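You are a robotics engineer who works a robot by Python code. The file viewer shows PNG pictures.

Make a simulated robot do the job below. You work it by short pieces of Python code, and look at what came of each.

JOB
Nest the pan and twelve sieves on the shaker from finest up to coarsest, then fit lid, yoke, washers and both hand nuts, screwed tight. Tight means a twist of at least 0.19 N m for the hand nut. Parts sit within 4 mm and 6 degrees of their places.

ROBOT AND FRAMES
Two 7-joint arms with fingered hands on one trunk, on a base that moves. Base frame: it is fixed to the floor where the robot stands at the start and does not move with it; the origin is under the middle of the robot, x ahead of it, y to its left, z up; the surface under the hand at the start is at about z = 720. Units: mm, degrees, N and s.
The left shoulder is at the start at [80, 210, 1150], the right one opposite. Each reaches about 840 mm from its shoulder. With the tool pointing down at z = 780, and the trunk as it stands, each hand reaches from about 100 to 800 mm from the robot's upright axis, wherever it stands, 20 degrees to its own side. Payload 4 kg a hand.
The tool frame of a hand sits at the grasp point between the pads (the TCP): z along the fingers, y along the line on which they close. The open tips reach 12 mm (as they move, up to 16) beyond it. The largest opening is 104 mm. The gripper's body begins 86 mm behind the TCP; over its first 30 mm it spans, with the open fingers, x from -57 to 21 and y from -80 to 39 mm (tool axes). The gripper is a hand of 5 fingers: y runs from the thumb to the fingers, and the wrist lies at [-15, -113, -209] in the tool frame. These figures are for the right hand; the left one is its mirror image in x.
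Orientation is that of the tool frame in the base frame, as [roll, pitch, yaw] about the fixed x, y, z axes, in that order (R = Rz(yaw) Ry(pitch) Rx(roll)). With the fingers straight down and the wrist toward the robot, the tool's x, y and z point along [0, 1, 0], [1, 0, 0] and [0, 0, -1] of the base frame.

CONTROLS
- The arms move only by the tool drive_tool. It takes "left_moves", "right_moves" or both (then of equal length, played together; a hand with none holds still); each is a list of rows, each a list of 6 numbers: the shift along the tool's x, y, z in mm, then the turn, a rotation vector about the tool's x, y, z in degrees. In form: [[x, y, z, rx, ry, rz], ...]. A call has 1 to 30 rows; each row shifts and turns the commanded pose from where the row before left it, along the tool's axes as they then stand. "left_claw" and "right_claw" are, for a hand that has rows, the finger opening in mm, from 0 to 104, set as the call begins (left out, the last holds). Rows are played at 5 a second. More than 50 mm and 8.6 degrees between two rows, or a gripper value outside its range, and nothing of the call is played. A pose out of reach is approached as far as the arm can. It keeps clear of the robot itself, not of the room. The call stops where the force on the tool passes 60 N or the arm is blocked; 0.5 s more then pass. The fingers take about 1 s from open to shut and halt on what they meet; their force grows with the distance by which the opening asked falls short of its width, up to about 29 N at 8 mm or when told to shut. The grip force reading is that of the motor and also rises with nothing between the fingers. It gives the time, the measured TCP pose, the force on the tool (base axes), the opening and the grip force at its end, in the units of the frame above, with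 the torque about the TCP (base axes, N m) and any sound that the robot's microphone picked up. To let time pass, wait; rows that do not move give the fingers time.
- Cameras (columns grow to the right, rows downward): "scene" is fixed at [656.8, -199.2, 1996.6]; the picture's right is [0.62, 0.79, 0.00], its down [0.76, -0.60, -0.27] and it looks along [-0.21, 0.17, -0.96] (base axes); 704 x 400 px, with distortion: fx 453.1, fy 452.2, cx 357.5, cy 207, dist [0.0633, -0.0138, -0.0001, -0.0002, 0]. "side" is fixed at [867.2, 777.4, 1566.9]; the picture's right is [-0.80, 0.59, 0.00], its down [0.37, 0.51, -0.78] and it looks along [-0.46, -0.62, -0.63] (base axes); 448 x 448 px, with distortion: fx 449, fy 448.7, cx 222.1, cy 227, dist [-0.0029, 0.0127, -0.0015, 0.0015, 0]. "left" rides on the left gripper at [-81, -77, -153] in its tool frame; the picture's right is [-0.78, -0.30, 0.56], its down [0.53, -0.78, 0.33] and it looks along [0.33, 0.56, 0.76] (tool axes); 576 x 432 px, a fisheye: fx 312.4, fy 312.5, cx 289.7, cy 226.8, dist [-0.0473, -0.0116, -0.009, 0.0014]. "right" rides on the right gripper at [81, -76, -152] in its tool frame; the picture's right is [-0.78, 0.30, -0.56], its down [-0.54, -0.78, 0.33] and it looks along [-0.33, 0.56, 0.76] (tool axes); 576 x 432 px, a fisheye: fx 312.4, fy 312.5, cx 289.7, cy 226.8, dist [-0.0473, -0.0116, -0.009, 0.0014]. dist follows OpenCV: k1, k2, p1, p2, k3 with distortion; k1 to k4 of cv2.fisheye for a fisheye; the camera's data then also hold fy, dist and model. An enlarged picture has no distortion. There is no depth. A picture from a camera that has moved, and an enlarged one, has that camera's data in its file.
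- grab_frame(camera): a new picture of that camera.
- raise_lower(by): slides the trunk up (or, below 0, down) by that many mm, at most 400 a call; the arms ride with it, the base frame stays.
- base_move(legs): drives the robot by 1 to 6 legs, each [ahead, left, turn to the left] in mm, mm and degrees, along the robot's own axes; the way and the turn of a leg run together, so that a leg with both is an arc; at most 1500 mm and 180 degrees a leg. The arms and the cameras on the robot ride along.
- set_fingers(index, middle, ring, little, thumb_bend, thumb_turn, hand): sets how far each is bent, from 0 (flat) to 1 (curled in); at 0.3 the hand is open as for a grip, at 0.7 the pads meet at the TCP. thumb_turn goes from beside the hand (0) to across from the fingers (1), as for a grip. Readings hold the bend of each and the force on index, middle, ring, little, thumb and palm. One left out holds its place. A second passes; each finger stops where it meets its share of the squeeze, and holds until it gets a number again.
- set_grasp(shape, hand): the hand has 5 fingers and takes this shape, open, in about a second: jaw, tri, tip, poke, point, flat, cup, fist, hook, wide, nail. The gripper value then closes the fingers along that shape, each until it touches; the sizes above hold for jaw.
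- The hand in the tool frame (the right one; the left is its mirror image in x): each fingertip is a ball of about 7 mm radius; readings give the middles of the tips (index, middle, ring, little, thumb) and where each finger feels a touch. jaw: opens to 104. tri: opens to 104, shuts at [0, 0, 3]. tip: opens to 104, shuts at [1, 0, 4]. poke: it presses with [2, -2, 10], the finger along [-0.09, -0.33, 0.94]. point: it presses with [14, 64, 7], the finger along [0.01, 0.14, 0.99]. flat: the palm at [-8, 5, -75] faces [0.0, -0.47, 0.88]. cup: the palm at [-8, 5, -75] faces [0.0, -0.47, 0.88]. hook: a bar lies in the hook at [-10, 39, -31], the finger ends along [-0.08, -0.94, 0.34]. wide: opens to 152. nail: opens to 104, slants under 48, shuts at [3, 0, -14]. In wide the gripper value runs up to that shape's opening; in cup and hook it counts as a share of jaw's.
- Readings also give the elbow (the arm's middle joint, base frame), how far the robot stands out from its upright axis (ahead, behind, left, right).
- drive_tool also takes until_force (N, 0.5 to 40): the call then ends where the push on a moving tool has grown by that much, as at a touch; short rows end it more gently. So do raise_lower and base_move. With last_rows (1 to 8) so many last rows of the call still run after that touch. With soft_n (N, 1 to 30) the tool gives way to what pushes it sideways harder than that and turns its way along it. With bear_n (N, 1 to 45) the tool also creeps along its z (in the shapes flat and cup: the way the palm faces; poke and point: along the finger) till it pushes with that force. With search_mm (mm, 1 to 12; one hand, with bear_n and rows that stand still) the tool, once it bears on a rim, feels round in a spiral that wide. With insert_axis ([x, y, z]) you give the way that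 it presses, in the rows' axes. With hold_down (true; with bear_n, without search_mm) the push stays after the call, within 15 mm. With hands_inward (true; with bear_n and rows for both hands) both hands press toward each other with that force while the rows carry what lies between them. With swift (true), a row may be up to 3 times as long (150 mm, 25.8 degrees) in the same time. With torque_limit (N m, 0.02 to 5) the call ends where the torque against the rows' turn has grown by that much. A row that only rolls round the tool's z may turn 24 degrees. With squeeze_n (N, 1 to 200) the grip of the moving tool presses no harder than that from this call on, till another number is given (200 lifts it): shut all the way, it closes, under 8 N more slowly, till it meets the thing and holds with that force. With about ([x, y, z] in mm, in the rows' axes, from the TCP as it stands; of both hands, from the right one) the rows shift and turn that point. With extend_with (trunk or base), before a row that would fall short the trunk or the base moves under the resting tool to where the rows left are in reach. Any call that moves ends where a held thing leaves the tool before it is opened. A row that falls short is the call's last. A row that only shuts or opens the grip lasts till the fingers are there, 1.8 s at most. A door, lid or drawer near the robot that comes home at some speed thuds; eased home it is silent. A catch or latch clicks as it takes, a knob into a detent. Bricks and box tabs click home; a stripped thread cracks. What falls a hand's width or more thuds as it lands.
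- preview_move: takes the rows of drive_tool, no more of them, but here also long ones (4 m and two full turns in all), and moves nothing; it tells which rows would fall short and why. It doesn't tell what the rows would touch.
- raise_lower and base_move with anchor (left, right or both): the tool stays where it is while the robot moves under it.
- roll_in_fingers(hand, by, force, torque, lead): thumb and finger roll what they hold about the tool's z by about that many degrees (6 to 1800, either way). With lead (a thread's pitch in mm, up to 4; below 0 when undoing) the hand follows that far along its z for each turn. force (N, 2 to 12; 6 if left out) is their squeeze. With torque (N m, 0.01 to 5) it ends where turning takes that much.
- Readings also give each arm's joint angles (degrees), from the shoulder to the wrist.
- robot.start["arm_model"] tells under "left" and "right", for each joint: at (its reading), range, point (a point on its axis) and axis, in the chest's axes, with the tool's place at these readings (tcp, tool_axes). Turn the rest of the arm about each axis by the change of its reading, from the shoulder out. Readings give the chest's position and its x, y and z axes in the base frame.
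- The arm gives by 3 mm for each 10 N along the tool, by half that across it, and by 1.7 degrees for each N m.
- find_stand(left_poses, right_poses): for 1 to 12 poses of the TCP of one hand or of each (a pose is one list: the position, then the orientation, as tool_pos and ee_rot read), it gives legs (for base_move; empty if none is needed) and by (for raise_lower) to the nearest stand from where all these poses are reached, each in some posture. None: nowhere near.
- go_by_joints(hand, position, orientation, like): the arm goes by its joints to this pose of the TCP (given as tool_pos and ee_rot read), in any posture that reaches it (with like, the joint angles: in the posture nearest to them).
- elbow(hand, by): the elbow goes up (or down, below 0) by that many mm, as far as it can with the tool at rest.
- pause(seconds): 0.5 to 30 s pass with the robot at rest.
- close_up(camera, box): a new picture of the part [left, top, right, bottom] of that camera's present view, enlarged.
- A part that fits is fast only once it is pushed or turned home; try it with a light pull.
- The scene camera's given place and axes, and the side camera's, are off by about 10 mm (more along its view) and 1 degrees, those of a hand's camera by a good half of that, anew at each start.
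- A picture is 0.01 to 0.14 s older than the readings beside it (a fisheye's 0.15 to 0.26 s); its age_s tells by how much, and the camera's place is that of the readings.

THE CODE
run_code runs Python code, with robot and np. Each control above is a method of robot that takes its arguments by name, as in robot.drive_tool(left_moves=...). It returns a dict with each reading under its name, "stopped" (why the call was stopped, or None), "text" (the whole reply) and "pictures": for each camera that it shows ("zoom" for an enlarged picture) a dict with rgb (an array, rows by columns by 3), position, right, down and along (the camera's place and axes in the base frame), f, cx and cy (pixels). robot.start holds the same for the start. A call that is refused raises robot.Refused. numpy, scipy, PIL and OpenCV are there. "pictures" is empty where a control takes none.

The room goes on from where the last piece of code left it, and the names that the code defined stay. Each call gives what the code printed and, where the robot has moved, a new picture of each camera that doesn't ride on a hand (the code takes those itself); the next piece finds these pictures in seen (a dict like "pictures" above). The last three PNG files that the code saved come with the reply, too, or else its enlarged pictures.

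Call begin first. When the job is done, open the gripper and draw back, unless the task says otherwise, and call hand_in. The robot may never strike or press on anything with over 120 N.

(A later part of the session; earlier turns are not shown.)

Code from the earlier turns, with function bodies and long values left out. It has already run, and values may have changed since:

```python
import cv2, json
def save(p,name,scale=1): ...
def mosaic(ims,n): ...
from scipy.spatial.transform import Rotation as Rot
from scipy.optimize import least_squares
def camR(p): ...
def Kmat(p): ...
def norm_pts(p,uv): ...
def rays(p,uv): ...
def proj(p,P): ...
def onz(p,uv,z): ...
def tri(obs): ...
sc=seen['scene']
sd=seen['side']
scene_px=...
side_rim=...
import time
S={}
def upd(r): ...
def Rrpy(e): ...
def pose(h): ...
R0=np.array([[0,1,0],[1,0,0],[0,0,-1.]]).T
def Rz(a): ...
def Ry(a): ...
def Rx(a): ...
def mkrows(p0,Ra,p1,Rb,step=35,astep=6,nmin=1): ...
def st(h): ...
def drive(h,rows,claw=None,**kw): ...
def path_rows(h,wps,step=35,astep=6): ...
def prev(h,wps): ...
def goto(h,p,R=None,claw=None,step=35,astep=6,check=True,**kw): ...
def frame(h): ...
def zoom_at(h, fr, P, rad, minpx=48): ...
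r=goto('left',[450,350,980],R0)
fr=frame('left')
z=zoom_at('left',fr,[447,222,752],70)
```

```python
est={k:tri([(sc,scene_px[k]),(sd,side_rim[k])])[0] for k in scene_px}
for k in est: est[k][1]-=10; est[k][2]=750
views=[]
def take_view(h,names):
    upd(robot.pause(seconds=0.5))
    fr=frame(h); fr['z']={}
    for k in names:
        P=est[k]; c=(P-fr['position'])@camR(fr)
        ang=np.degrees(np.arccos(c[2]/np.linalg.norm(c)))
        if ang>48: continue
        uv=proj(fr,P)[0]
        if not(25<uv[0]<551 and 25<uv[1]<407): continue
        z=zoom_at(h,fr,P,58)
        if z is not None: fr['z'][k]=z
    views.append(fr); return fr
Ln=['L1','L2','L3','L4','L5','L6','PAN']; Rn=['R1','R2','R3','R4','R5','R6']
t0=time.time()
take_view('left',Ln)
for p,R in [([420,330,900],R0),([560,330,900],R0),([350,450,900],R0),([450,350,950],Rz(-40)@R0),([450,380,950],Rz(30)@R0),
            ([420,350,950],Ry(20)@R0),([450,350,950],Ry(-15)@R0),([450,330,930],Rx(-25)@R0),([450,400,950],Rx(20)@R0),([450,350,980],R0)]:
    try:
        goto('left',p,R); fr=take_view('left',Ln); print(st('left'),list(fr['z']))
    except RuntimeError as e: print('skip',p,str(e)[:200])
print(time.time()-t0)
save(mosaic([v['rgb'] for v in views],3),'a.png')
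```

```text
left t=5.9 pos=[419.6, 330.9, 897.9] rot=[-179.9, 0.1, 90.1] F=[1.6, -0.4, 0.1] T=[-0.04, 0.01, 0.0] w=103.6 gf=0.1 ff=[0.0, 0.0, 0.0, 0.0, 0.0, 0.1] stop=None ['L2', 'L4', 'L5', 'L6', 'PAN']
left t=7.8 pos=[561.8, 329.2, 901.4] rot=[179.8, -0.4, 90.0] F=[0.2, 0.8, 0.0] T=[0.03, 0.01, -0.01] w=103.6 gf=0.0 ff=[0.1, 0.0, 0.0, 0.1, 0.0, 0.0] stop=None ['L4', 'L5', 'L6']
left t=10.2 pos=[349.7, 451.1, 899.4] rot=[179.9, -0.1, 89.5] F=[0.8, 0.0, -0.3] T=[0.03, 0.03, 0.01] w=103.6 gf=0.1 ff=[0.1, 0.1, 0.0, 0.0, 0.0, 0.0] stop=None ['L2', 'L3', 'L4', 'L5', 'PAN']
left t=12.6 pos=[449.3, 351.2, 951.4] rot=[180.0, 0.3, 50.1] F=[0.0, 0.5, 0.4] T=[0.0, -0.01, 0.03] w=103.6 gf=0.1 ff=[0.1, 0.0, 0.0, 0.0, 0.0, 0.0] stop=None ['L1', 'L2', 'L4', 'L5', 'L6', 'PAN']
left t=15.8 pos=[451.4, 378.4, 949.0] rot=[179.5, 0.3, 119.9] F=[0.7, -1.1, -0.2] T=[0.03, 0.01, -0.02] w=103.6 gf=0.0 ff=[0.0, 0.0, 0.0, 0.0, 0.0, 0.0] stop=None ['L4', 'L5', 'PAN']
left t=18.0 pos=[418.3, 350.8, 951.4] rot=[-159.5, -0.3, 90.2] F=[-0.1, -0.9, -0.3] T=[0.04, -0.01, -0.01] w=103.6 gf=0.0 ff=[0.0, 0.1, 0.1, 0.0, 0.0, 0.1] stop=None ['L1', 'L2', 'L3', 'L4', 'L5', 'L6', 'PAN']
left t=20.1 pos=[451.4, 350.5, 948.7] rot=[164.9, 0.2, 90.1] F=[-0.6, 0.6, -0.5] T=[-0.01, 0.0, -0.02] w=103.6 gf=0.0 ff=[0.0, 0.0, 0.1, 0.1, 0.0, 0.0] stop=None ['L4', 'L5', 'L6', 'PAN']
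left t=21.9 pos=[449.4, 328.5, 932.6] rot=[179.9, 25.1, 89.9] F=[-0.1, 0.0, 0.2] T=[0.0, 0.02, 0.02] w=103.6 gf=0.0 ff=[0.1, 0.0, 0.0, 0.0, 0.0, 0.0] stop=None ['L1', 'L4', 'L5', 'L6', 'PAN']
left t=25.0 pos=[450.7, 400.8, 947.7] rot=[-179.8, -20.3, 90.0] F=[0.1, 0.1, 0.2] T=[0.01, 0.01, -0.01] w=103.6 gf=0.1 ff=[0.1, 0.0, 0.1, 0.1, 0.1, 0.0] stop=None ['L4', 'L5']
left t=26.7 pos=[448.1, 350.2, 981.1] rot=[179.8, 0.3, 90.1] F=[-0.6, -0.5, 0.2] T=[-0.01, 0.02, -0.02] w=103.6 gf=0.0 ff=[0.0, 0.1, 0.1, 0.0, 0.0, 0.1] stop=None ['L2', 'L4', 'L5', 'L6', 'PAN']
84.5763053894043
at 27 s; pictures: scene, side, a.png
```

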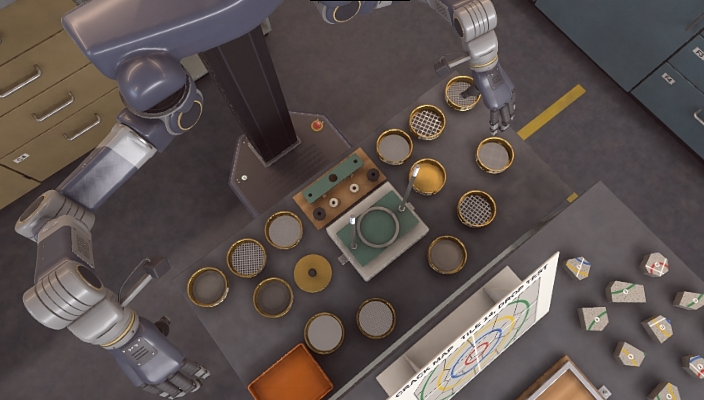

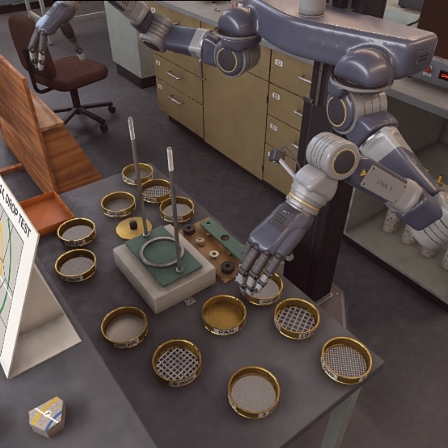

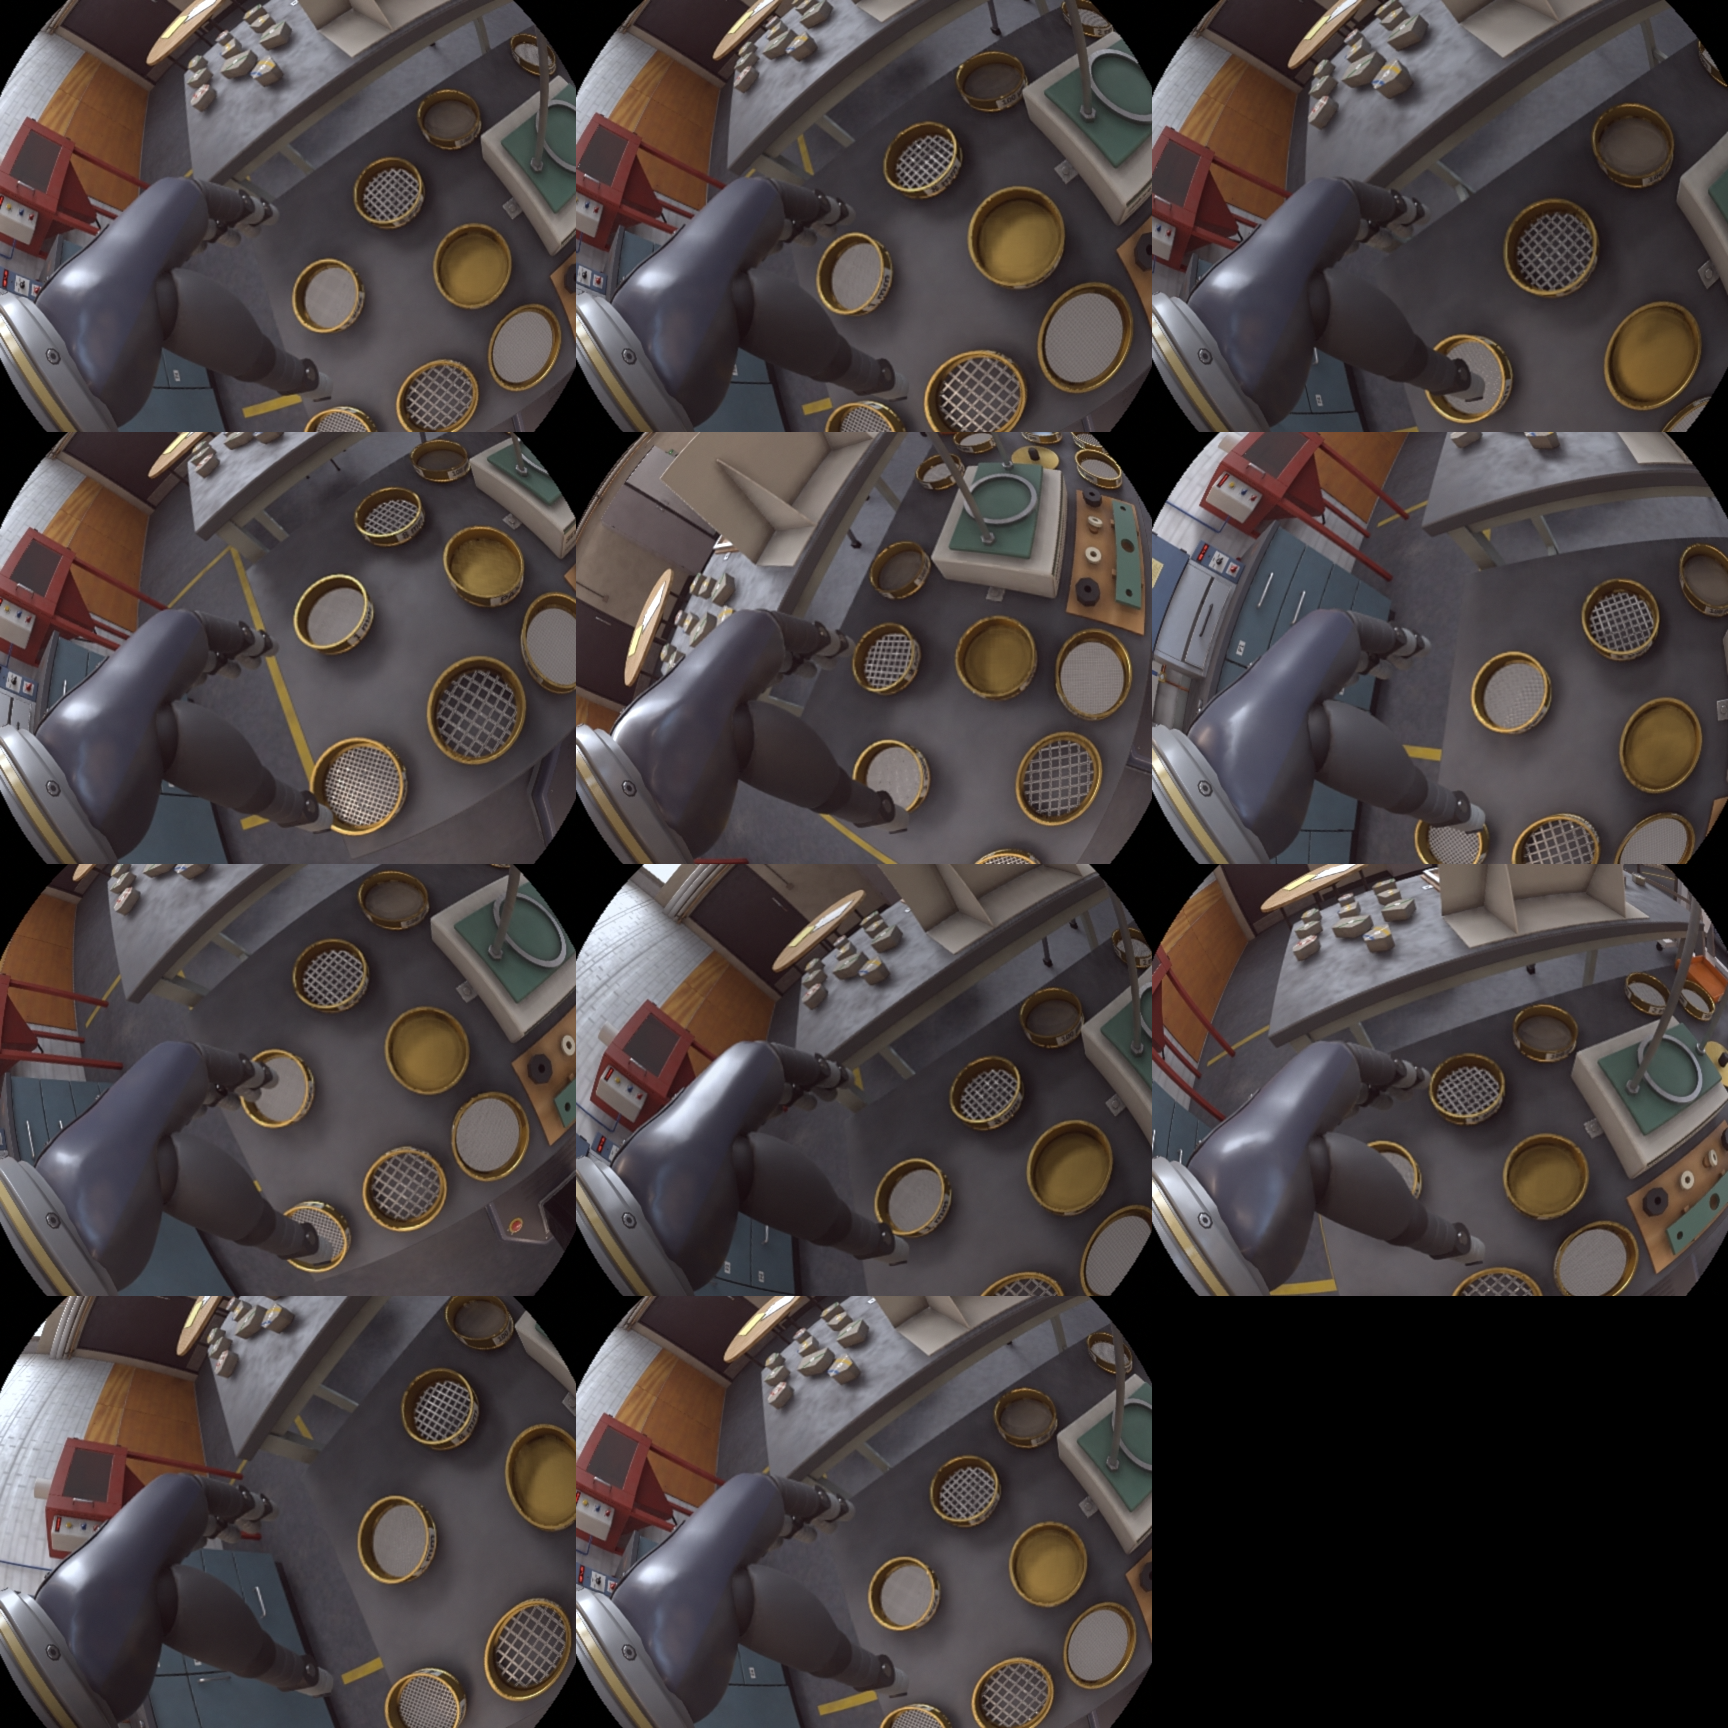

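```python
goto('right',[450,-350,980],R0); take_view('right',Rn)
for p,R in [([420,-330,900],R0),([560,-330,900],R0),([350,-420,900],R0),([450,-350,950],Rz(40)@R0),([450,-380,950],Rz(-30)@R0),
            ([420,-350,950],Ry(20)@R0),([450,-350,950],Ry(-15)@R0),([450,-330,930],Rx(25)@R0),([450,-400,950],Rx(-20)@R0),([330,-300,900],R0),([450,-350,980],R0)]:
    try:
        goto('right',p,R); fr=take_view('right',Rn); print(st('right'),list(fr['z']))
    except RuntimeError as e: print('skip',p,str(e)[:200])
save(mosaic([v['rgb'] for v in views if v['hand']=='right'],3),'a.png')
zs=[z['rgb'] for v in views[1:5] for z in v['z'].values()]
print([z.shape for z in zs])
save(mosaic([cv2.resize(z,(400,400)) for z in zs[:16]],4),'b.png')
```

```text
right t=30.9 pos=[419.8, -332.1, 901.0] rot=[179.8, 0.3, 90.5] F=[-0.9, -0.9, 0.1] T=[0.03, -0.03, -0.01] w=103.7 gf=0.0 ff=[0.0, 0.0, 0.1, 0.0, 0.0, 0.0] stop=None ['R2', 'R4', 'R5', 'R6']
right t=32.9 pos=[560.1, -328.6, 900.6] rot=[179.8, -0.1, 90.1] F=[0.0, -0.5, 0.6] T=[0.02, -0.03, 0.0] w=103.7 gf=0.0 ff=[0.0, 0.0, 0.0, 0.0, 0.0, 0.0] stop=None ['R5', 'R6']
right t=35.2 pos=[349.0, -418.9, 900.5] rot=[-179.7, 0.1, 89.9] F=[-0.3, 0.2, 0.1] T=[0.02, 0.0, -0.03] w=103.7 gf=0.1 ff=[0.0, 0.1, 0.0, 0.0, 0.1, 0.0] stop=None ['R2', 'R3', 'R4', 'R5', 'R6']
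right t=37.6 pos=[450.4, -351.0, 951.6] rot=[-180.0, 0.0, 129.8] F=[-0.4, -0.4, 0.1] T=[0.01, -0.02, 0.03] w=103.7 gf=0.0 ff=[0.0, 0.1, 0.0, 0.1, 0.0, 0.1] stop=None ['R1', 'R2', 'R4', 'R5', 'R6']
right t=40.9 pos=[450.9, -379.8, 949.5] rot=[180.0, -0.1, 60.1] F=[0.9, -0.7, -0.4] T=[-0.03, 0.01, 0.01] w=103.7 gf=0.1 ff=[0.0, 0.1, 0.0, 0.0, 0.0, 0.0] stop=None ['R4', 'R5']
right t=42.9 pos=[419.8, -350.6, 950.3] rot=[-159.9, -0.1, 89.9] F=[0.5, 0.1, 0.3] T=[0.0, 0.01, -0.01] w=103.7 gf=0.1 ff=[0.0, 0.0, 0.0, 0.0, 0.0, 0.1] stop=None ['R1', 'R2', 'R3', 'R4', 'R5', 'R6']
right t=45.0 pos=[450.0, -349.6, 949.6] rot=[165.0, -0.1, 90.0] F=[0.6, -0.4, -0.6] T=[-0.03, 0.01, 0.01] w=103.7 gf=0.2 ff=[0.0, 0.0, 0.1, 0.0, 0.0, 0.0] stop=None ['R4', 'R5', 'R6']
right t=46.9 pos=[450.7, -330.7, 929.3] rot=[179.7, -24.9, 90.3] F=[0.6, -0.2, -0.1] T=[-0.01, 0.02, -0.01] w=103.7 gf=0.1 ff=[0.1, 0.1, 0.0, 0.0, 0.0, 0.0] stop=None ['R1', 'R4', 'R5', 'R6']
right t=49.3 pos=[448.8, -400.3, 952.0] rot=[-180.0, 19.8, 90.0] F=[0.1, -0.2, -0.1] T=[0.01, 0.02, -0.01] w=103.7 gf=0.1 ff=[0.0, 0.0, 0.1, 0.0, 0.0, 0.1] stop=None ['R3', 'R4', 'R5']
right t=51.7 pos=[330.6, -299.0, 899.1] rot=[-179.9, 0.3, 89.9] F=[0.1, 0.2, 0.0] T=[-0.02, 0.03, -0.01] w=103.7 gf=0.2 ff=[0.0, 0.0, 0.0, 0.0, 0.0, 0.0] stop=None ['R1', 'R2', 'R3', 'R4', 'R5', 'R6']
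right t=53.8 pos=[450.4, -349.7, 979.0] rot=[-180.0, 0.1, 90.0] F=[-0.4, 0.1, -0.3] T=[0.0, 0.0, 0.01] w=103.7 gf=0.0 ff=[0.0, 0.0, 0.1, 0.0, 0.0, 0.0] stop=None ['R2', 'R4', 'R5', 'R6']
[(576, 576, 3), (576, 576, 3), (576, 576, 3), (576, 576, 3), (576, 576, 3), (576, 576, 3), (576, 576, 3), (576, 576, 3), (576, 576, 3), (576, 576, 3), (576, 576, 3), (576, 576, 3), (576, 576, 3), (576, 576, 3), (576, 576, 3), (576, 576, 3), (576, 576, 3), (576, 576, 3), (576, 576, 3)]
at 54 s; pictures: scene, side, a.png, b.png
```

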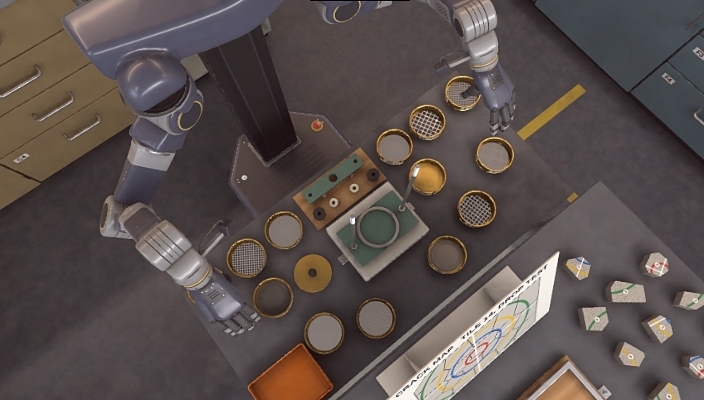

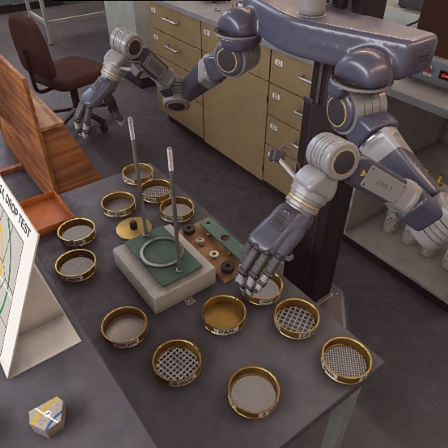

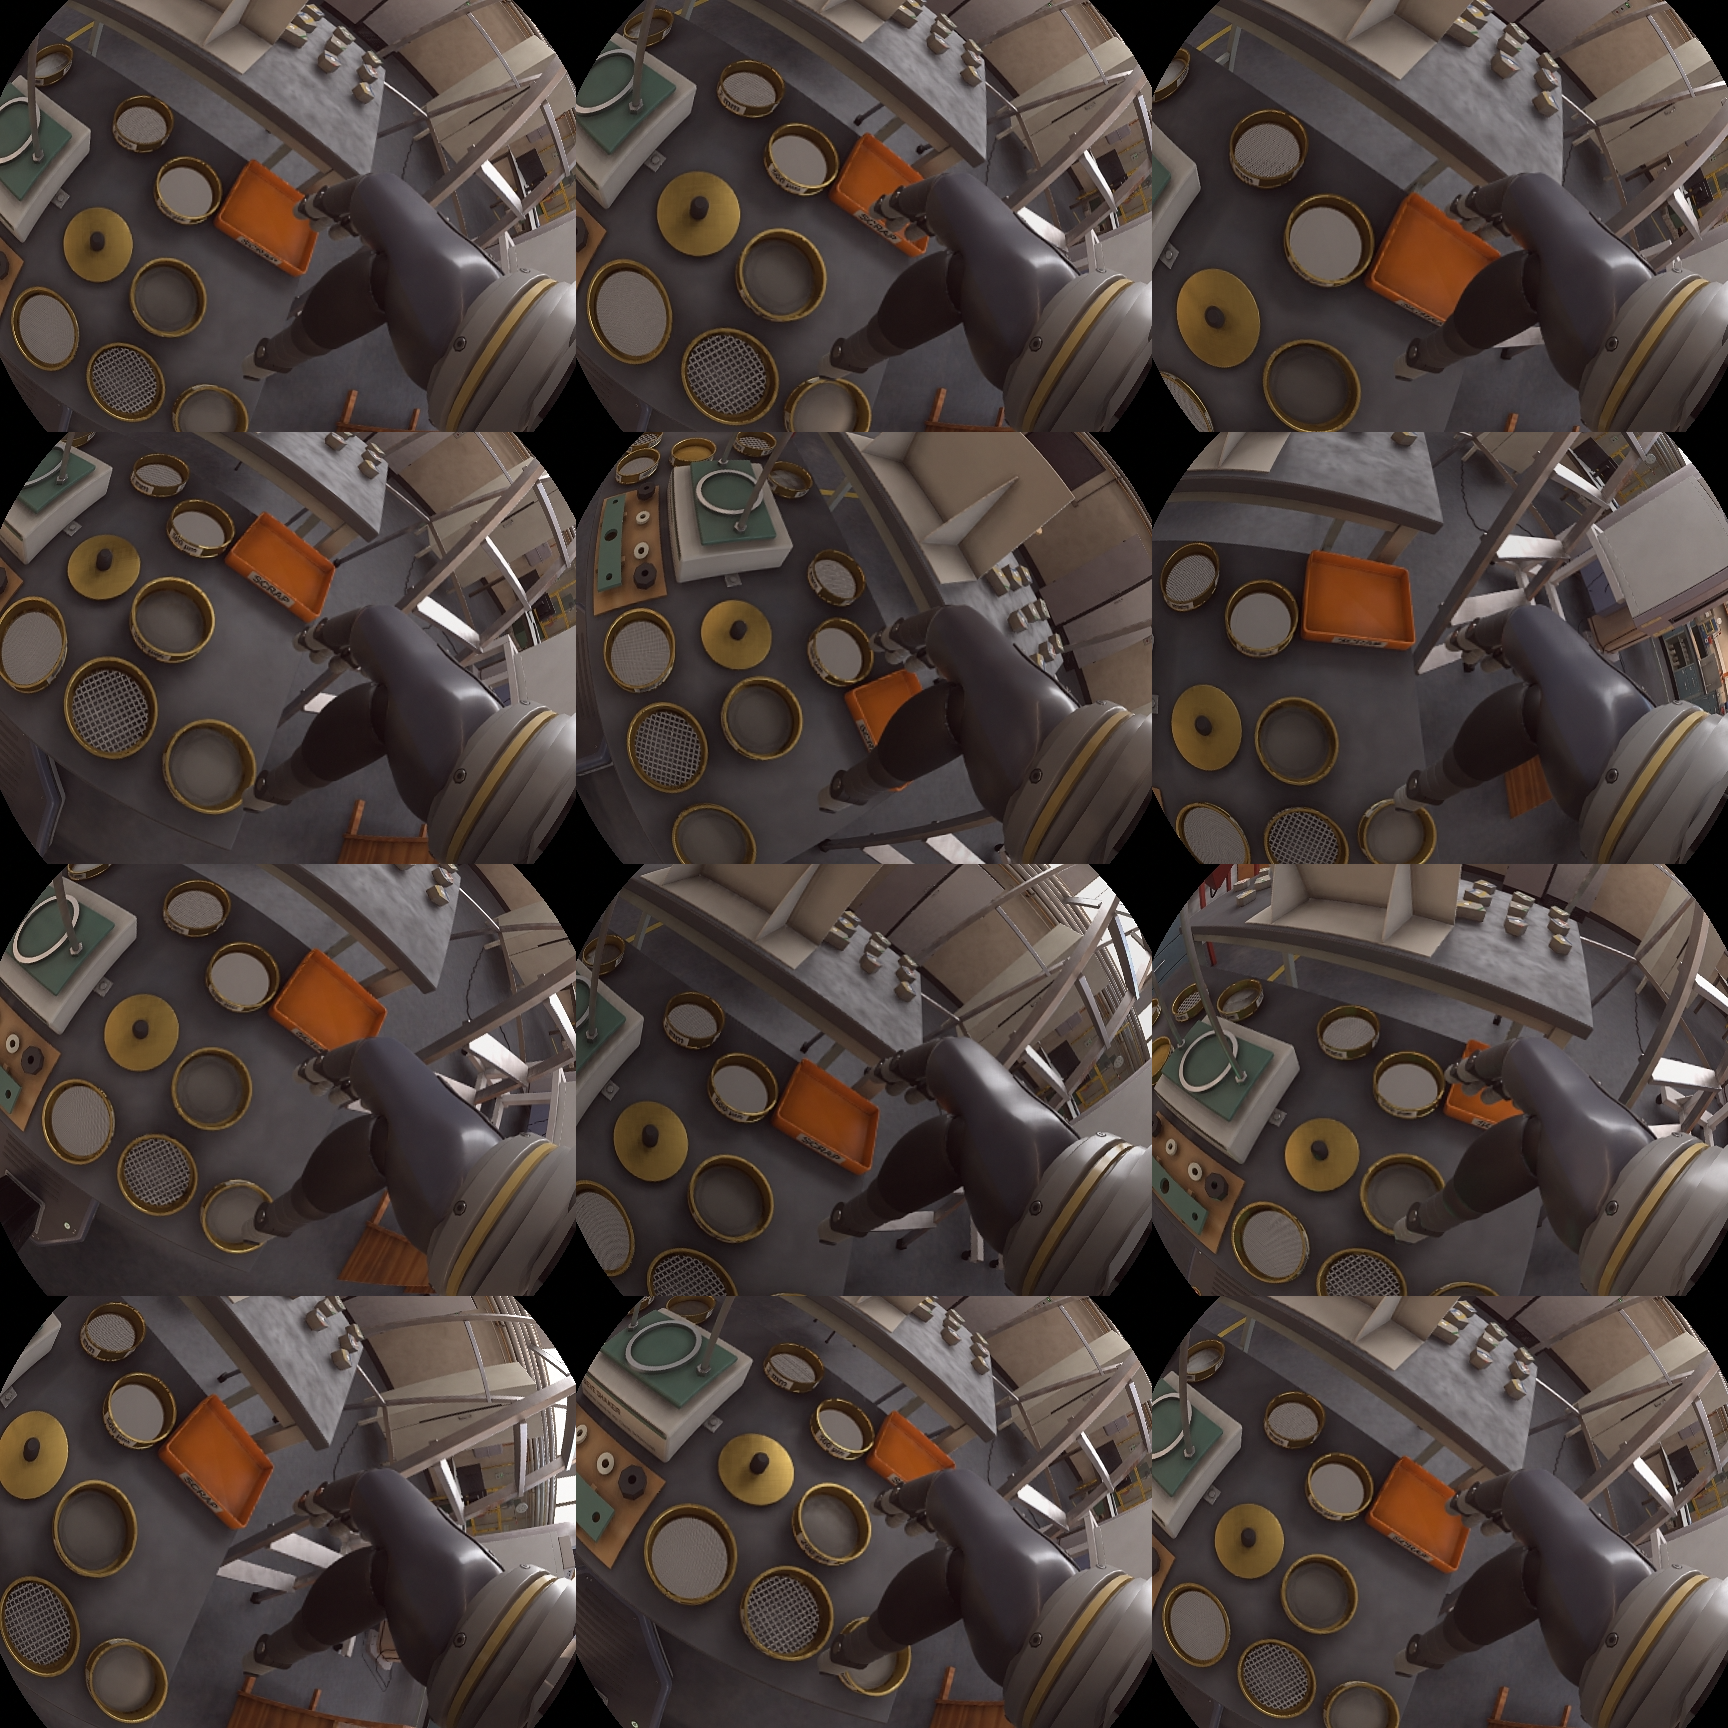

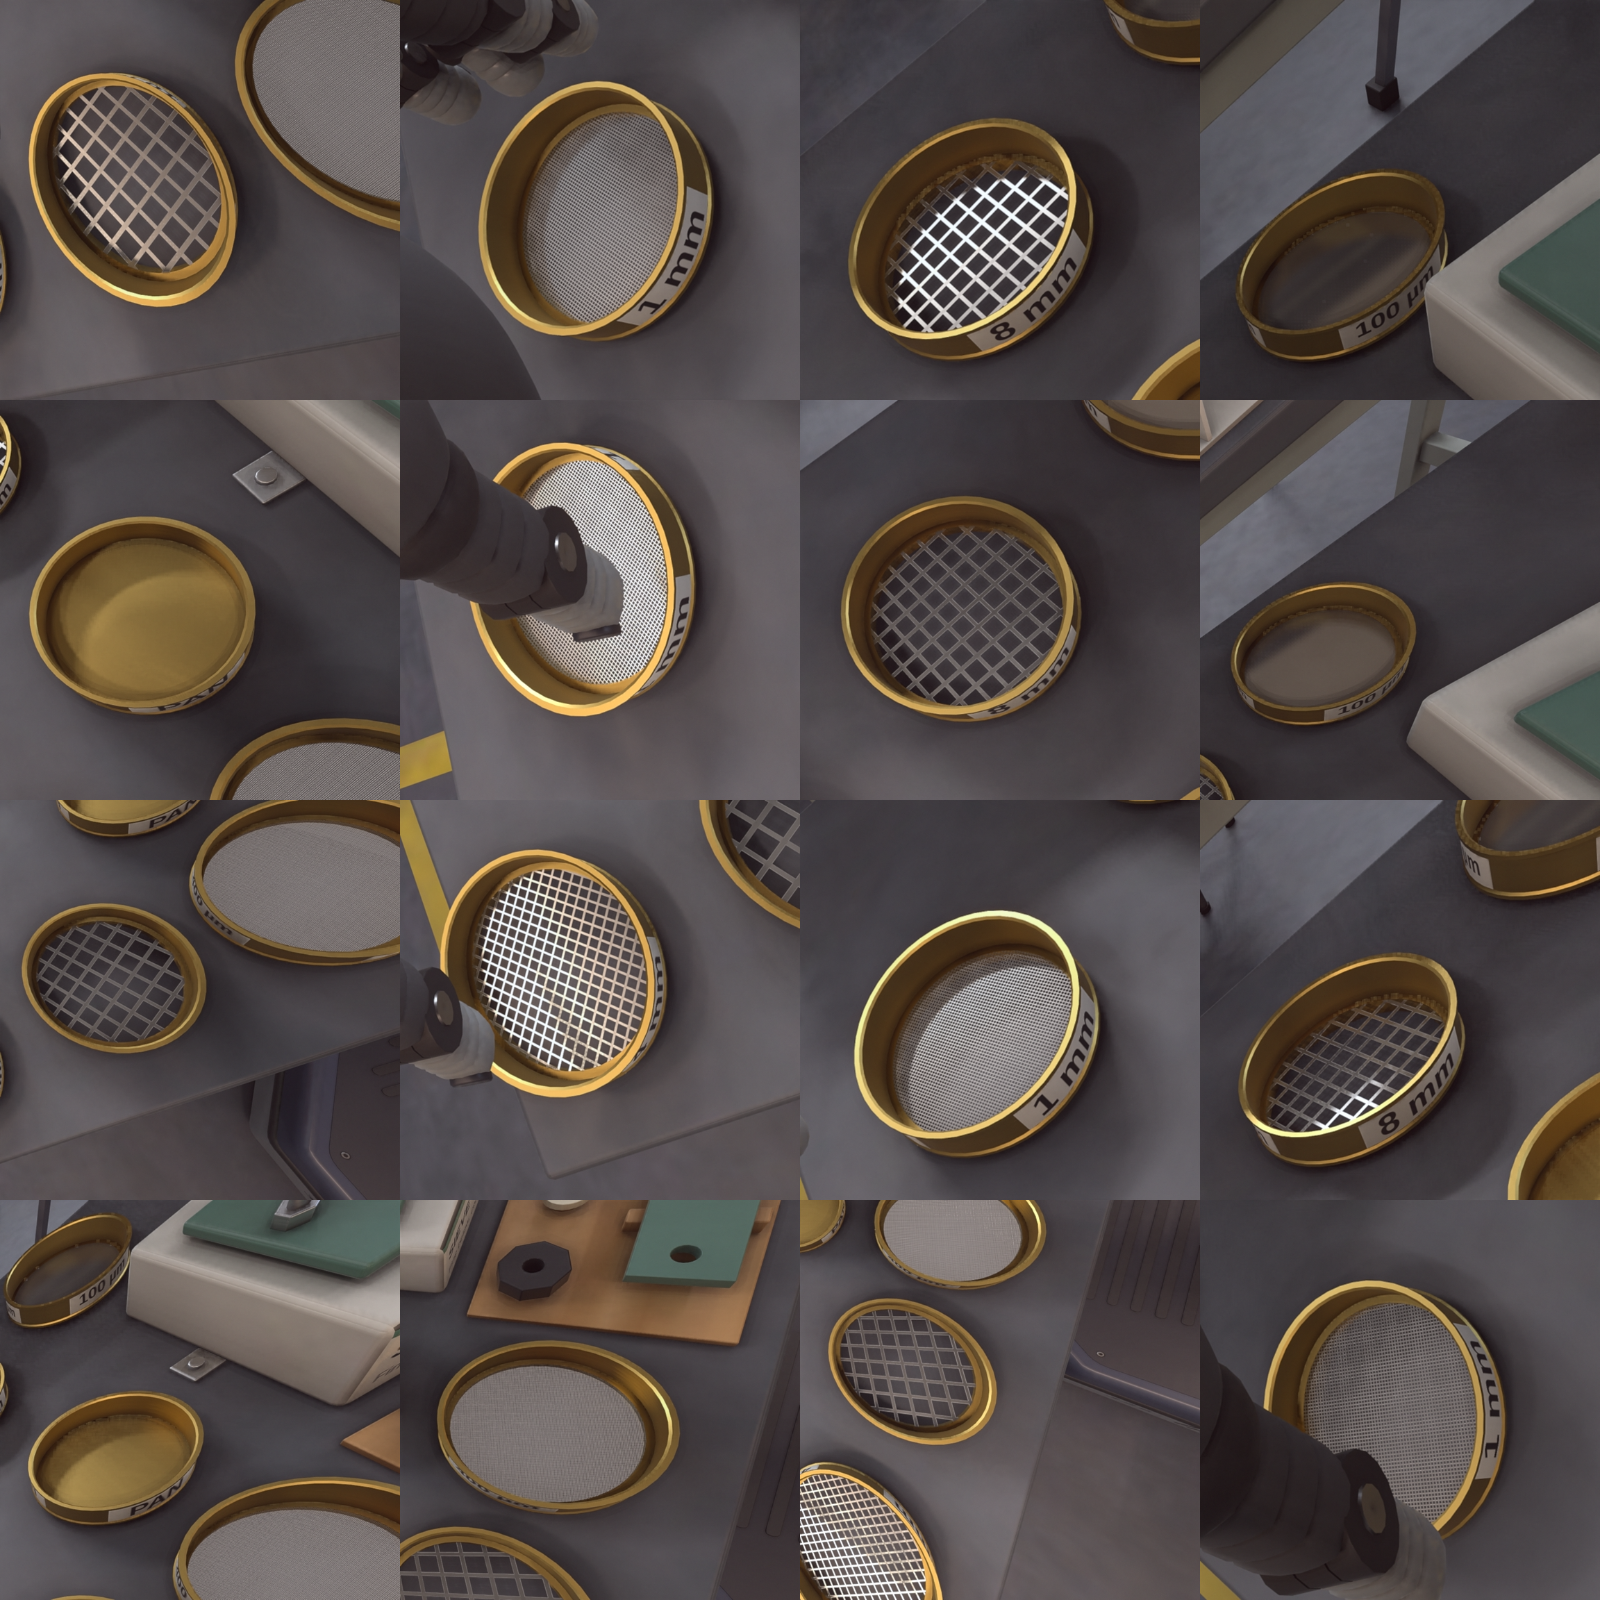

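```python
def yellow(rgb):
    f=cv2.GaussianBlur(rgb.astype(np.float32),(0,0),0.8)
    R,G,B=f[...,0],f[...,1],f[...,2]
    return ((R+G)/2-B)/((R+G+B)/3+25), (G-B)/(R-B+1e-3)
def outline(z,P,n=120):
    y,hue=yellow(z['rgb']); m=((y>0.25)&(hue>0.45)).astype(np.uint8)
    m=cv2.morphologyEx(m,cv2.MORPH_CLOSE,np.ones((3,3),np.uint8))
    cs,_=cv2.findContours(m,cv2.RETR_EXTERNAL,cv2.CHAIN_APPROX_NONE)
    best=None
    for c in cs:
        if len(c)<200: continue
        c=c[:,0,:].astype(float); X=onz(z,c,P[2]-8); d=np.linalg.norm(X[:,:2]-P[:2],axis=1)
        s=np.sum(np.abs(d-52)<22)
        if best is None or s>best[0]: best=(s,c,d)
    if best is None: return None
    _,c,d=best; H,W=m.shape
    hull=cv2.convexHull(c[np.abs(d-52)<25].astype(np.float32))
    ok=np.array([abs(cv2.pointPolygonTest(hull,(float(a),float(b)),True))<1.5 for a,b in c])
    ok&=(c[:,0]>2)&(c[:,0]<W-3)&(c[:,1]>2)&(c[:,1]<H-3)&(np.abs(d-52)<25)
    c=c[ok]
    if len(c)<100: return None
    return c[np.linspace(0,len(c)-1,n).astype(int)]
obs=[]
for i,v in enumerate(views):
    for k,z in v['z'].items():
        c=outline(z,est[k])
        if c is not None: obs.append((i,k,np.c_[norm_pts(z,c),np.ones(len(c))]))
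print(len(obs))
names=Ln+Rn
def unpack(x):
    he={'left':x[0:6],'right':x[6:12]}; g=x[12:16]; pos=x[16:16+26].reshape(13,2); dv=x[42:].reshape(-1,6)
    return he,g,pos,dv
def corr(v,h6,d6=None):
    Rc=camR(v); o=v['position']+Rc@h6[:3]; Rc=Rc@Rot.from_rotvec(h6[3:],degrees=True).as_matrix()
    if d6 is not None:
        Q=Rot.from_rotvec(d6[3:],degrees=True).as_matrix(); t=v['tool'][0]
        o=t+Q@(o-t)+d6[:3]; Rc=Q@Rc
    return o,Rc
def sil(o,d,c,g):
    out=[]
    for zz,rr in((g[0],g[1]),(g[2],g[3])):
        X=o+d*((zz-o[2])/d[:,2])[:,None]; out.append(np.linalg.norm(X[:,:2]-c,axis=1)-rr)
    return np.minimum(*out)
def resid(x,split=False):
    he,g,pos,dv=unpack(x); cams=[corr(v,he[v['hand']],dv[i]) for i,v in enumerate(views[:len(dv)])]
    rs=[sil(cams[i][0],n@cams[i][1].T,pos[names.index(k)],g) for i,k,n in obs]
    if split: return rs
    rs=np.concatenate(rs); rs=np.sign(rs)*np.sqrt(np.log1p((rs/0.4)**2))*0.4
    return np.r_[rs,(dv/np.array([.5,.5,.5,.15,.15,.15])).ravel(),x[:12]/np.array([5,5,5,.7,.7,.7]*2)]
x0=np.r_[np.zeros(12),750,51,728,51,np.array([est[k][:2] for k in names]).ravel(),np.zeros(6*len(views))]
def resid0(y): 
    x=x0.copy(); x[:42]=y; return np.r_[np.concatenate(resid(x,True))*0.2,y[:12]/np.array([5,5,5,.7,.7,.7]*2)]
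s0=least_squares(resid0,x0[:42],loss='soft_l1',f_scale=0.3); x1=x0.copy(); x1[:42]=s0.x
print(unpack(x1)[:2])
sol=least_squares(resid,x1,max_nfev=30); he,g,pos,dv=unpack(sol.x)
print(he,g); print(dict(zip(names,pos))); print(dv)
print(np.array([np.median(np.abs(r)) for r in resid(sol.x,True)]))
```

```text
98
({'left': array([ 3.2 , -4.52,  4.05, -0.05, -0.18,  0.28]), 'right': array([  4.17,   0.04, -15.96,   0.58,  -0.26,  -0.01])}, array([747.36,  52.49, 725.46,  52.09]))
{'left': array([ 3.44, -4.15,  3.41,  0.1 , -0.24,  0.21]), 'right': array([  3.48,  -0.41, -15.44,   0.63,  -0.01,  -0.01])} [748.45  52.3  726.28  52.06]
{'L1': array([324.75, 213.85]), 'L2': array([324.77, 339.33]), 'L3': array([319.09, 485.33]), 'L4': array([526.08, 424.38]), 'L5': array([614.6 , 273.79]), 'L6': array([661.62, 121.99]), 'PAN': array([455.26, 228.87]), 'R1': array([ 326.85, -184.26]), 'R2': array([ 326.91, -309.82]), 'R3': array([ 327.  , -435.17]), 'R4': array([ 459.19, -315.64]), 'R5': array([ 617.88, -263.9 ]), 'R6': array([ 673.62, -133.55])}
[[-0.52 -0.09 -1.02 -0.05  0.09  0.  ]
 [ 0.07 -0.23 -0.4  -0.06  0.01 -0.  ]
 [ 0.1   0.29  0.59  0.03 -0.06  0.06]
 [-0.79  0.4   0.26  0.08  0.02 -0.06]
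 [ 0.3  -0.02 -0.19  0.01 -0.07 -0.02]
 [ 0.93 -0.3  -0.93 -0.05 -0.06  0.06]
 [ 0.32 -0.25 -0.12  0.06  0.06 -0.07]
 [-0.62 -0.08  1.28  0.04 -0.01 -0.07]
 [ 0.25  0.17 -0.24  0.02  0.06 -0.1 ]
 [ 0.22 -0.2   0.27 -0.07 -0.11  0.01]
 [-0.24  0.31  0.1  -0.01 -0.03  0.1 ]
 [-0.41  0.17  0.31  0.06  0.07 -0.09]
 [ 0.89 -0.23 -0.37 -0.08 -0.    0.01]
 [ 0.07 -0.09  0.19  0.03 -0.07  0.04]
 [ 0.25  0.61  0.04  0.04 -0.04  0.05]
 [ 0.02 -0.46 -1.1  -0.12 -0.04 -0.06]
 [-0.19 -0.16  0.49  0.    0.01 -0.07]
 [-0.21  0.73 -0.29  0.06  0.04  0.03]
 [-0.15 -0.47 -0.    0.02  0.02  0.01]
 [-0.52  0.28  0.41  0.06 -0.11  0.12]
 [ 0.45 -0.15  0.44 -0.06 -0.06 -0.01]
 [ 0.07 -0.56  0.56 -0.09 -0.03  0.03]
 [-0.27  0.34 -0.27  0.11  0.05 -0.07]]
[0.19 0.08 0.09 0.11 0.08 0.09 0.1  0.12 0.15 0.1  0.1  0.1  0.15 0.11 0.1  0.15 0.12 0.18 0.09 0.12 0.1  0.1  0.15 0.1  0.09 0.12 0.11 0.13 0.13
 0.08 0.12 0.1  0.1  0.07 0.09 0.13 0.11 0.21 0.14 0.1  0.11 0.1  0.11 0.07 0.15 0.11 0.09 0.1  0.11 0.11 0.1  0.08 0.08 0.12 0.09 0.09 0.14 0.12
 0.09 0.13 0.1  0.16 0.08 0.12 0.24 0.15 0.16 0.1  0.13 0.12 0.12 0.11 0.21 0.1  0.1  0.09 0.1  0.11 0.11 0.17 0.16 0.18 0.12 0.11 0.12 0.13 0.08
 0.1  0.1  0.07 0.1  0.08 0.11 0.2  0.1  0.08 0.09 0.14]
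at 54 s; pictures: none, as the robot has not moved
```

```python
HE={k:v.copy() for k,v in he.items()}
def fix(p,d6=None):
    q=dict(p); o,Rc=corr(p,HE[p['hand']],d6); q['position']=o; q['right'],q['down'],q['along']=Rc.T; return q
def draw(p,P,col=(255,0,0),r=1,im=None):
    if im is None: im=p['rgb'].copy()
    for u,v in proj(p,P):
        if np.isfinite(u) and abs(u)<5000 and abs(v)<5000: cv2.circle(im,(int(round(u*8)),int(round(v*8))),int(r*8),col,-1,cv2.LINE_AA,3)
    return im
def circ(c,r,n=90,R=np.eye(3)):
    a=np.linspace(0,2*np.pi,n,endpoint=False); return np.array(c,float)+np.c_[r*np.cos(a),r*np.sin(a),0*a]@R.T
ims=[]
for h in('left','right'):
    fr=frame(h); p,R=pose(h); tips=p+np.array(S[h+'_fingertips'])@R.T
    for P in(tips[1],tips[4]):
        z=zoom_at(h,fr,P,35); zf=fix(z)
        im=draw(z,tips,(255,0,0),3); im=draw(zf,tips,(0,255,0),3,im)
        for t in tips: im=draw(zf,circ(t,7,40,camR(zf)),(0,255,0),1,im)
        ims.append(im)
save(mosaic(ims,2),'a.png')
# separate fits of height and size per hand
for h in('left','right'):
    ob=[o for o in obs if views[o[0]]['hand']==h]; keep=obs; obs=ob
    s=least_squares(resid,sol.x,max_nfev=15); obs=keep
    a=unpack(s.x); print(h,a[0][h],a[1])
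```

```text
left [ 2.67 -4.47  2.88  0.1  -0.24  0.21] [750.39  52.16 728.22  51.86]
right [  2.71  -0.11 -14.89   0.63  -0.    -0.  ] [746.65  52.42 724.48  52.23]
at 54 s; pictures: a.png
```

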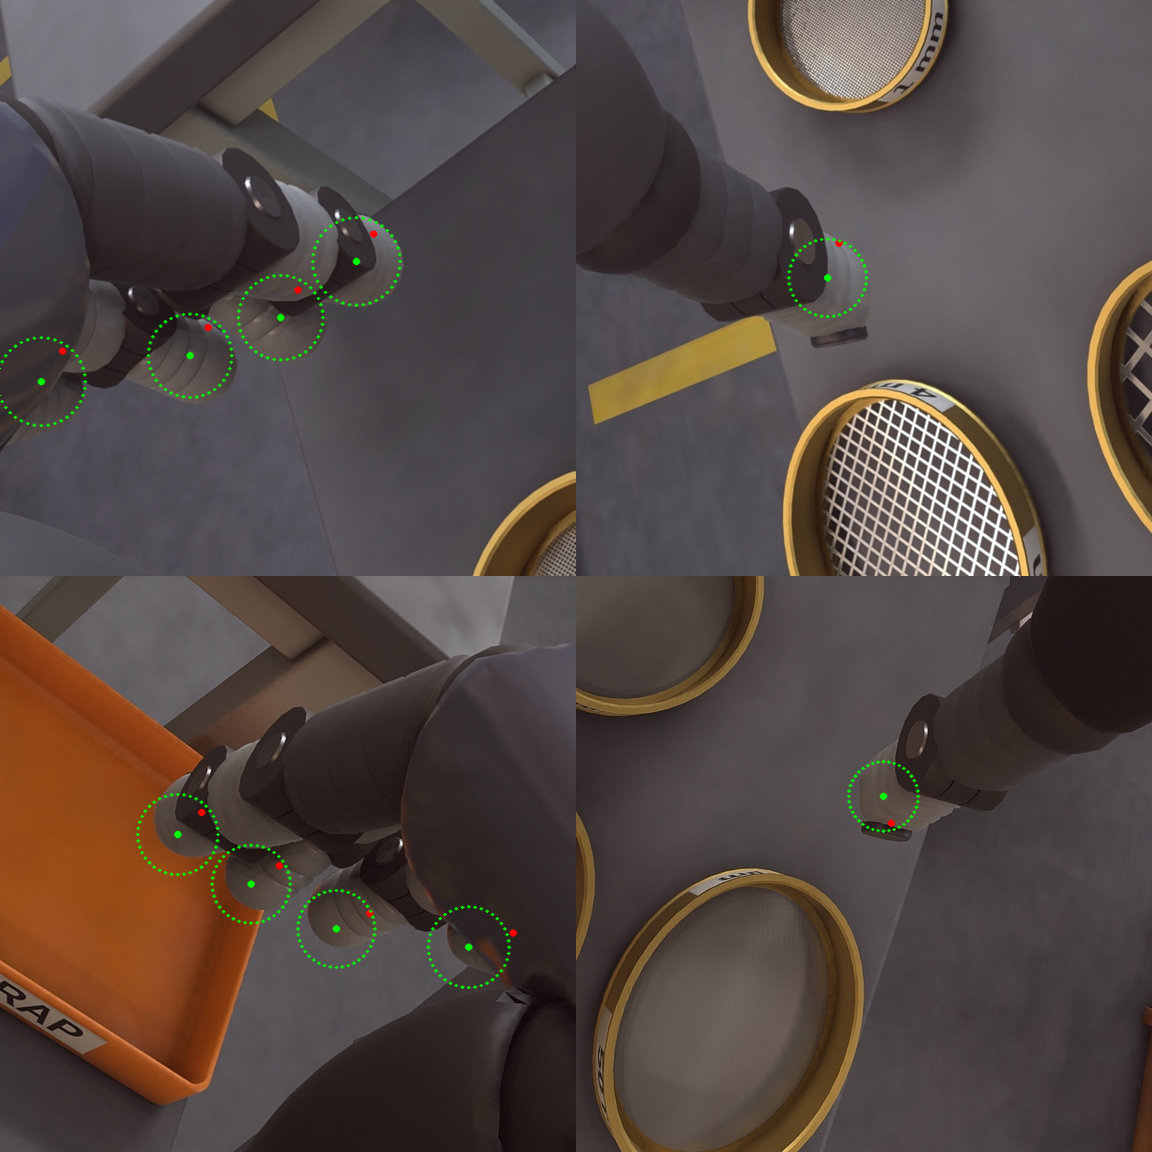

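```python
SV={k:pos[i].copy() for i,k in enumerate(names)}; G=g.copy()
def zoom_fixed(cam,P,rad):
    fr=robot.start['pictures'][cam]; f2=fix({**fr,'hand':cam}) if cam in HE else fr
    c=proj(f2,P)[0]; d=np.linalg.norm(np.array(P)-fr['position']); hh=fr['f']*rad/d
    H,W=fr['rgb'].shape[:2]
    box=[float(max(0,c[0]-hh*W/H)),float(max(0,c[1]-hh)),float(min(W,c[0]+hh*W/H)),float(min(H,c[1]+hh))]
    z=robot.close_up(camera=cam,box=box)['pictures']['zoom']; z['hand']=cam; return z
fobs={}
for cam,ks in(('scene',['L1','L2','L4','L5','L6','PAN','R1','R2','R4','R5','R6']),('side',['L2','L3','L4','L5','L6','PAN','R4','R5','R6'])):
    L=[]
    for k in ks:
        P=onz(robot.start['pictures'][cam],(scene_px if cam=='scene' else side_rim)[k],748)
        z=zoom_fixed(cam,P,85); c=outline(z,P)
        if c is not None: L.append((k,np.c_[norm_pts(z,c),np.ones(len(c))]))
    fobs[cam]=L
for cam,L in fobs.items():
    v=robot.start['pictures'][cam]
    def f(h6,split=False):
        o,Rc=corr(v,h6); rs=[sil(o,n@Rc.T,SV[k],G) for k,n in L]
        return rs if split else np.r_[np.concatenate(rs)*0.3,h6/np.array([10,10,20,1,1,1])]
    s=least_squares(f,np.zeros(6),loss='soft_l1',f_scale=0.2); HE[cam]=s.x
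    print(cam,s.x,{k:round(float(np.median(np.abs(r))),2) for (k,_),r in zip(L,f(s.x,True))})
scf=fix({**sc,'hand':'scene'}); sdf=fix({**sd,'hand':'side'})
print('rodR top',*tri([(scf,(352.5,217)),(sdf,(131,118))]))
print('rodL top',*tri([(scf,(417.5,169)),(sdf,(170,148))]))
print('rodR bot',*tri([(scf,(354,246)),(sdf,(146,234))]))
print('rodL bot',*tri([(scf,(402,208)),(sdf,(179.5,269))]))
print('ring',*tri([(scf,(378,227)),(sdf,(162,251.5))]))
```

```text
scene [25.13 13.19 18.74 -0.06 -0.6   0.19] {'L1': 0.73, 'L2': 0.34, 'L4': 0.51, 'L5': 0.37, 'L6': 0.99, 'PAN': 0.61, 'R1': 0.86, 'R2': 0.62, 'R4': 0.43, 'R5': 0.59, 'R6': 1.15}
side [-3.42 -4.31 -7.42 -0.44  0.22 -0.17] {'L2': 0.38, 'L3': 0.34, 'L4': 0.12, 'L5': 0.27, 'L6': 0.9, 'PAN': 0.37, 'R4': 0.46, 'R5': 0.29, 'R6': 1.58}
rodR top [ 496.12  -66.08 1134.35] [4.31 4.31]
rodL top [ 497.32   95.25 1134.07] [5.96 5.96]
rodR bot [493.72 -66.7  803.25] [0.66 0.66]
rodL bot [492.72  97.53 804.47] [0.52 0.52]
ring [493.    15.01 800.87] [0.35 0.35]
at 54 s; pictures: 267_zoom.png, 268_zoom.png, 269_zoom.png
```

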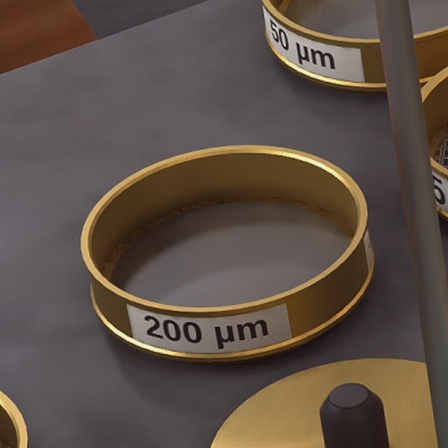

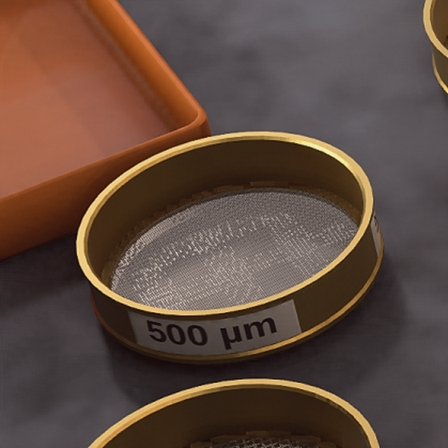

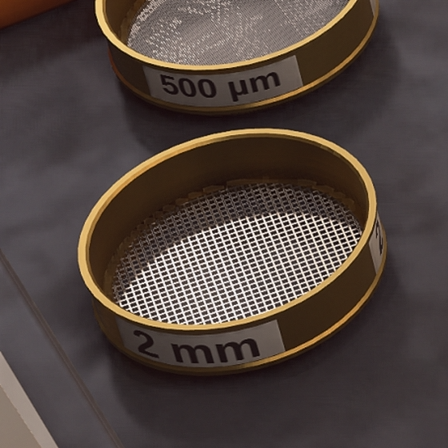

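```python
r=upd(robot.set_grasp(shape='wide',hand='left')); print(S['left_gripper_width'],S['left_bend'],S['left_fingertips'])
for w in(135,125,115,105,100,90,70):
    drive('left',[[0]*6],w); print(w,S['left_gripper_width'],S['left_bend'],S['left_fingertips'])
r=upd(robot.set_grasp(shape='tri',hand='left')); print('tri',S['left_gripper_width'],S['left_bend'],S['left_fingertips'])
r=upd(robot.set_grasp(shape='tip',hand='left')); print('tip',S['left_gripper_width'],S['left_bend'],S['left_fingertips'])
r=upd(robot.set_grasp(shape='wide',hand='left'))
drive('left',[[0]*6],125)
z=zoom_fixed('side',pose('left')[0]+[-40,0,80],200); save(z,'a.png',2)
```

```text
151.0 [0.15, 0.17, 0.16, 0.07, 0.0, 1.0] [[-6.1, 81.5, -13.7], [10.4, 82.3, -12.8], [28.3, 78.3, -13.1], [44.2, 72.8, -31.9], [1.0, -82.3, -14.4]]
135 134.8 [0.21, 0.21, 0.19, 0.11, 0.0, 1.0] [[-6.2, 73.7, -6.6], [11.4, 75.5, -5.8], [28.4, 75.2, -9.2], [44.0, 71.3, -31.2], [-0.3, -74.6, -6.2]]
125 124.1 [0.25, 0.25, 0.23, 0.17, 0.0, 0.99] [[-5.5, 68.4, -3.1], [11.5, 68.5, -1.7], [26.9, 70.7, -6.4], [43.8, 67.3, -25.3], [0.2, -69.8, -4.1]]
115 114.4 [0.29, 0.28, 0.26, 0.23, 0.38, 0.97] [[-6.1, 63.6, 0.3], [11.6, 63.0, 0.4], [27.5, 64.6, -2.5], [43.4, 62.0, -23.3], [-0.2, -60.5, 0.0]]
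105 104.4 [0.3, 0.29, 0.3, 0.31, 0.3, 0.97] [[-5.8, 58.9, 2.7], [10.8, 60.0, 3.6], [26.9, 58.8, -0.4], [42.8, 57.5, -19.8], [-0.8, -59.1, 2.7]]
100 97.4 [0.31, 0.31, 0.31, 0.31, 0.33, 0.98] [[-5.5, 55.3, 4.0], [10.8, 56.2, 3.8], [27.6, 58.2, 0.1], [42.9, 56.7, -18.9], [-0.2, -57.4, 1.9]]
90 91.1 [0.36, 0.35, 0.35, 0.37, 0.35, 0.98] [[-6.1, 51.0, 5.4], [11.6, 52.6, 4.0], [27.7, 53.9, -0.1], [42.6, 49.6, -16.8], [0.3, -50.4, 3.1]]
70 71.6 [0.43, 0.44, 0.43, 0.43, 0.42, 0.99] [[-6.1, 41.9, 4.6], [11.1, 40.6, 4.3], [27.5, 42.6, -0.5], [43.3, 44.3, -13.3], [0.4, -41.8, 3.4]]
tri 96.5 [0.31, 0.3, 0.94, 0.92, 0.34, 0.98] [[-9.2, 58.7, 3.4], [8.9, 58.7, 4.3], [24.5, -7.3, -53.0], [36.0, -9.5, -55.3], [0.5, -59.7, 1.1]]
tip 103.3 [0.31, 0.9, 0.95, 0.96, 0.3, 0.97] [[0.2, 58.0, 2.5], [8.9, -2.8, -43.0], [24.5, -7.3, -55.8], [37.1, -7.9, -61.5], [0.0, -59.4, 1.5]]
at 68 s; pictures: scene, side, a.png
```

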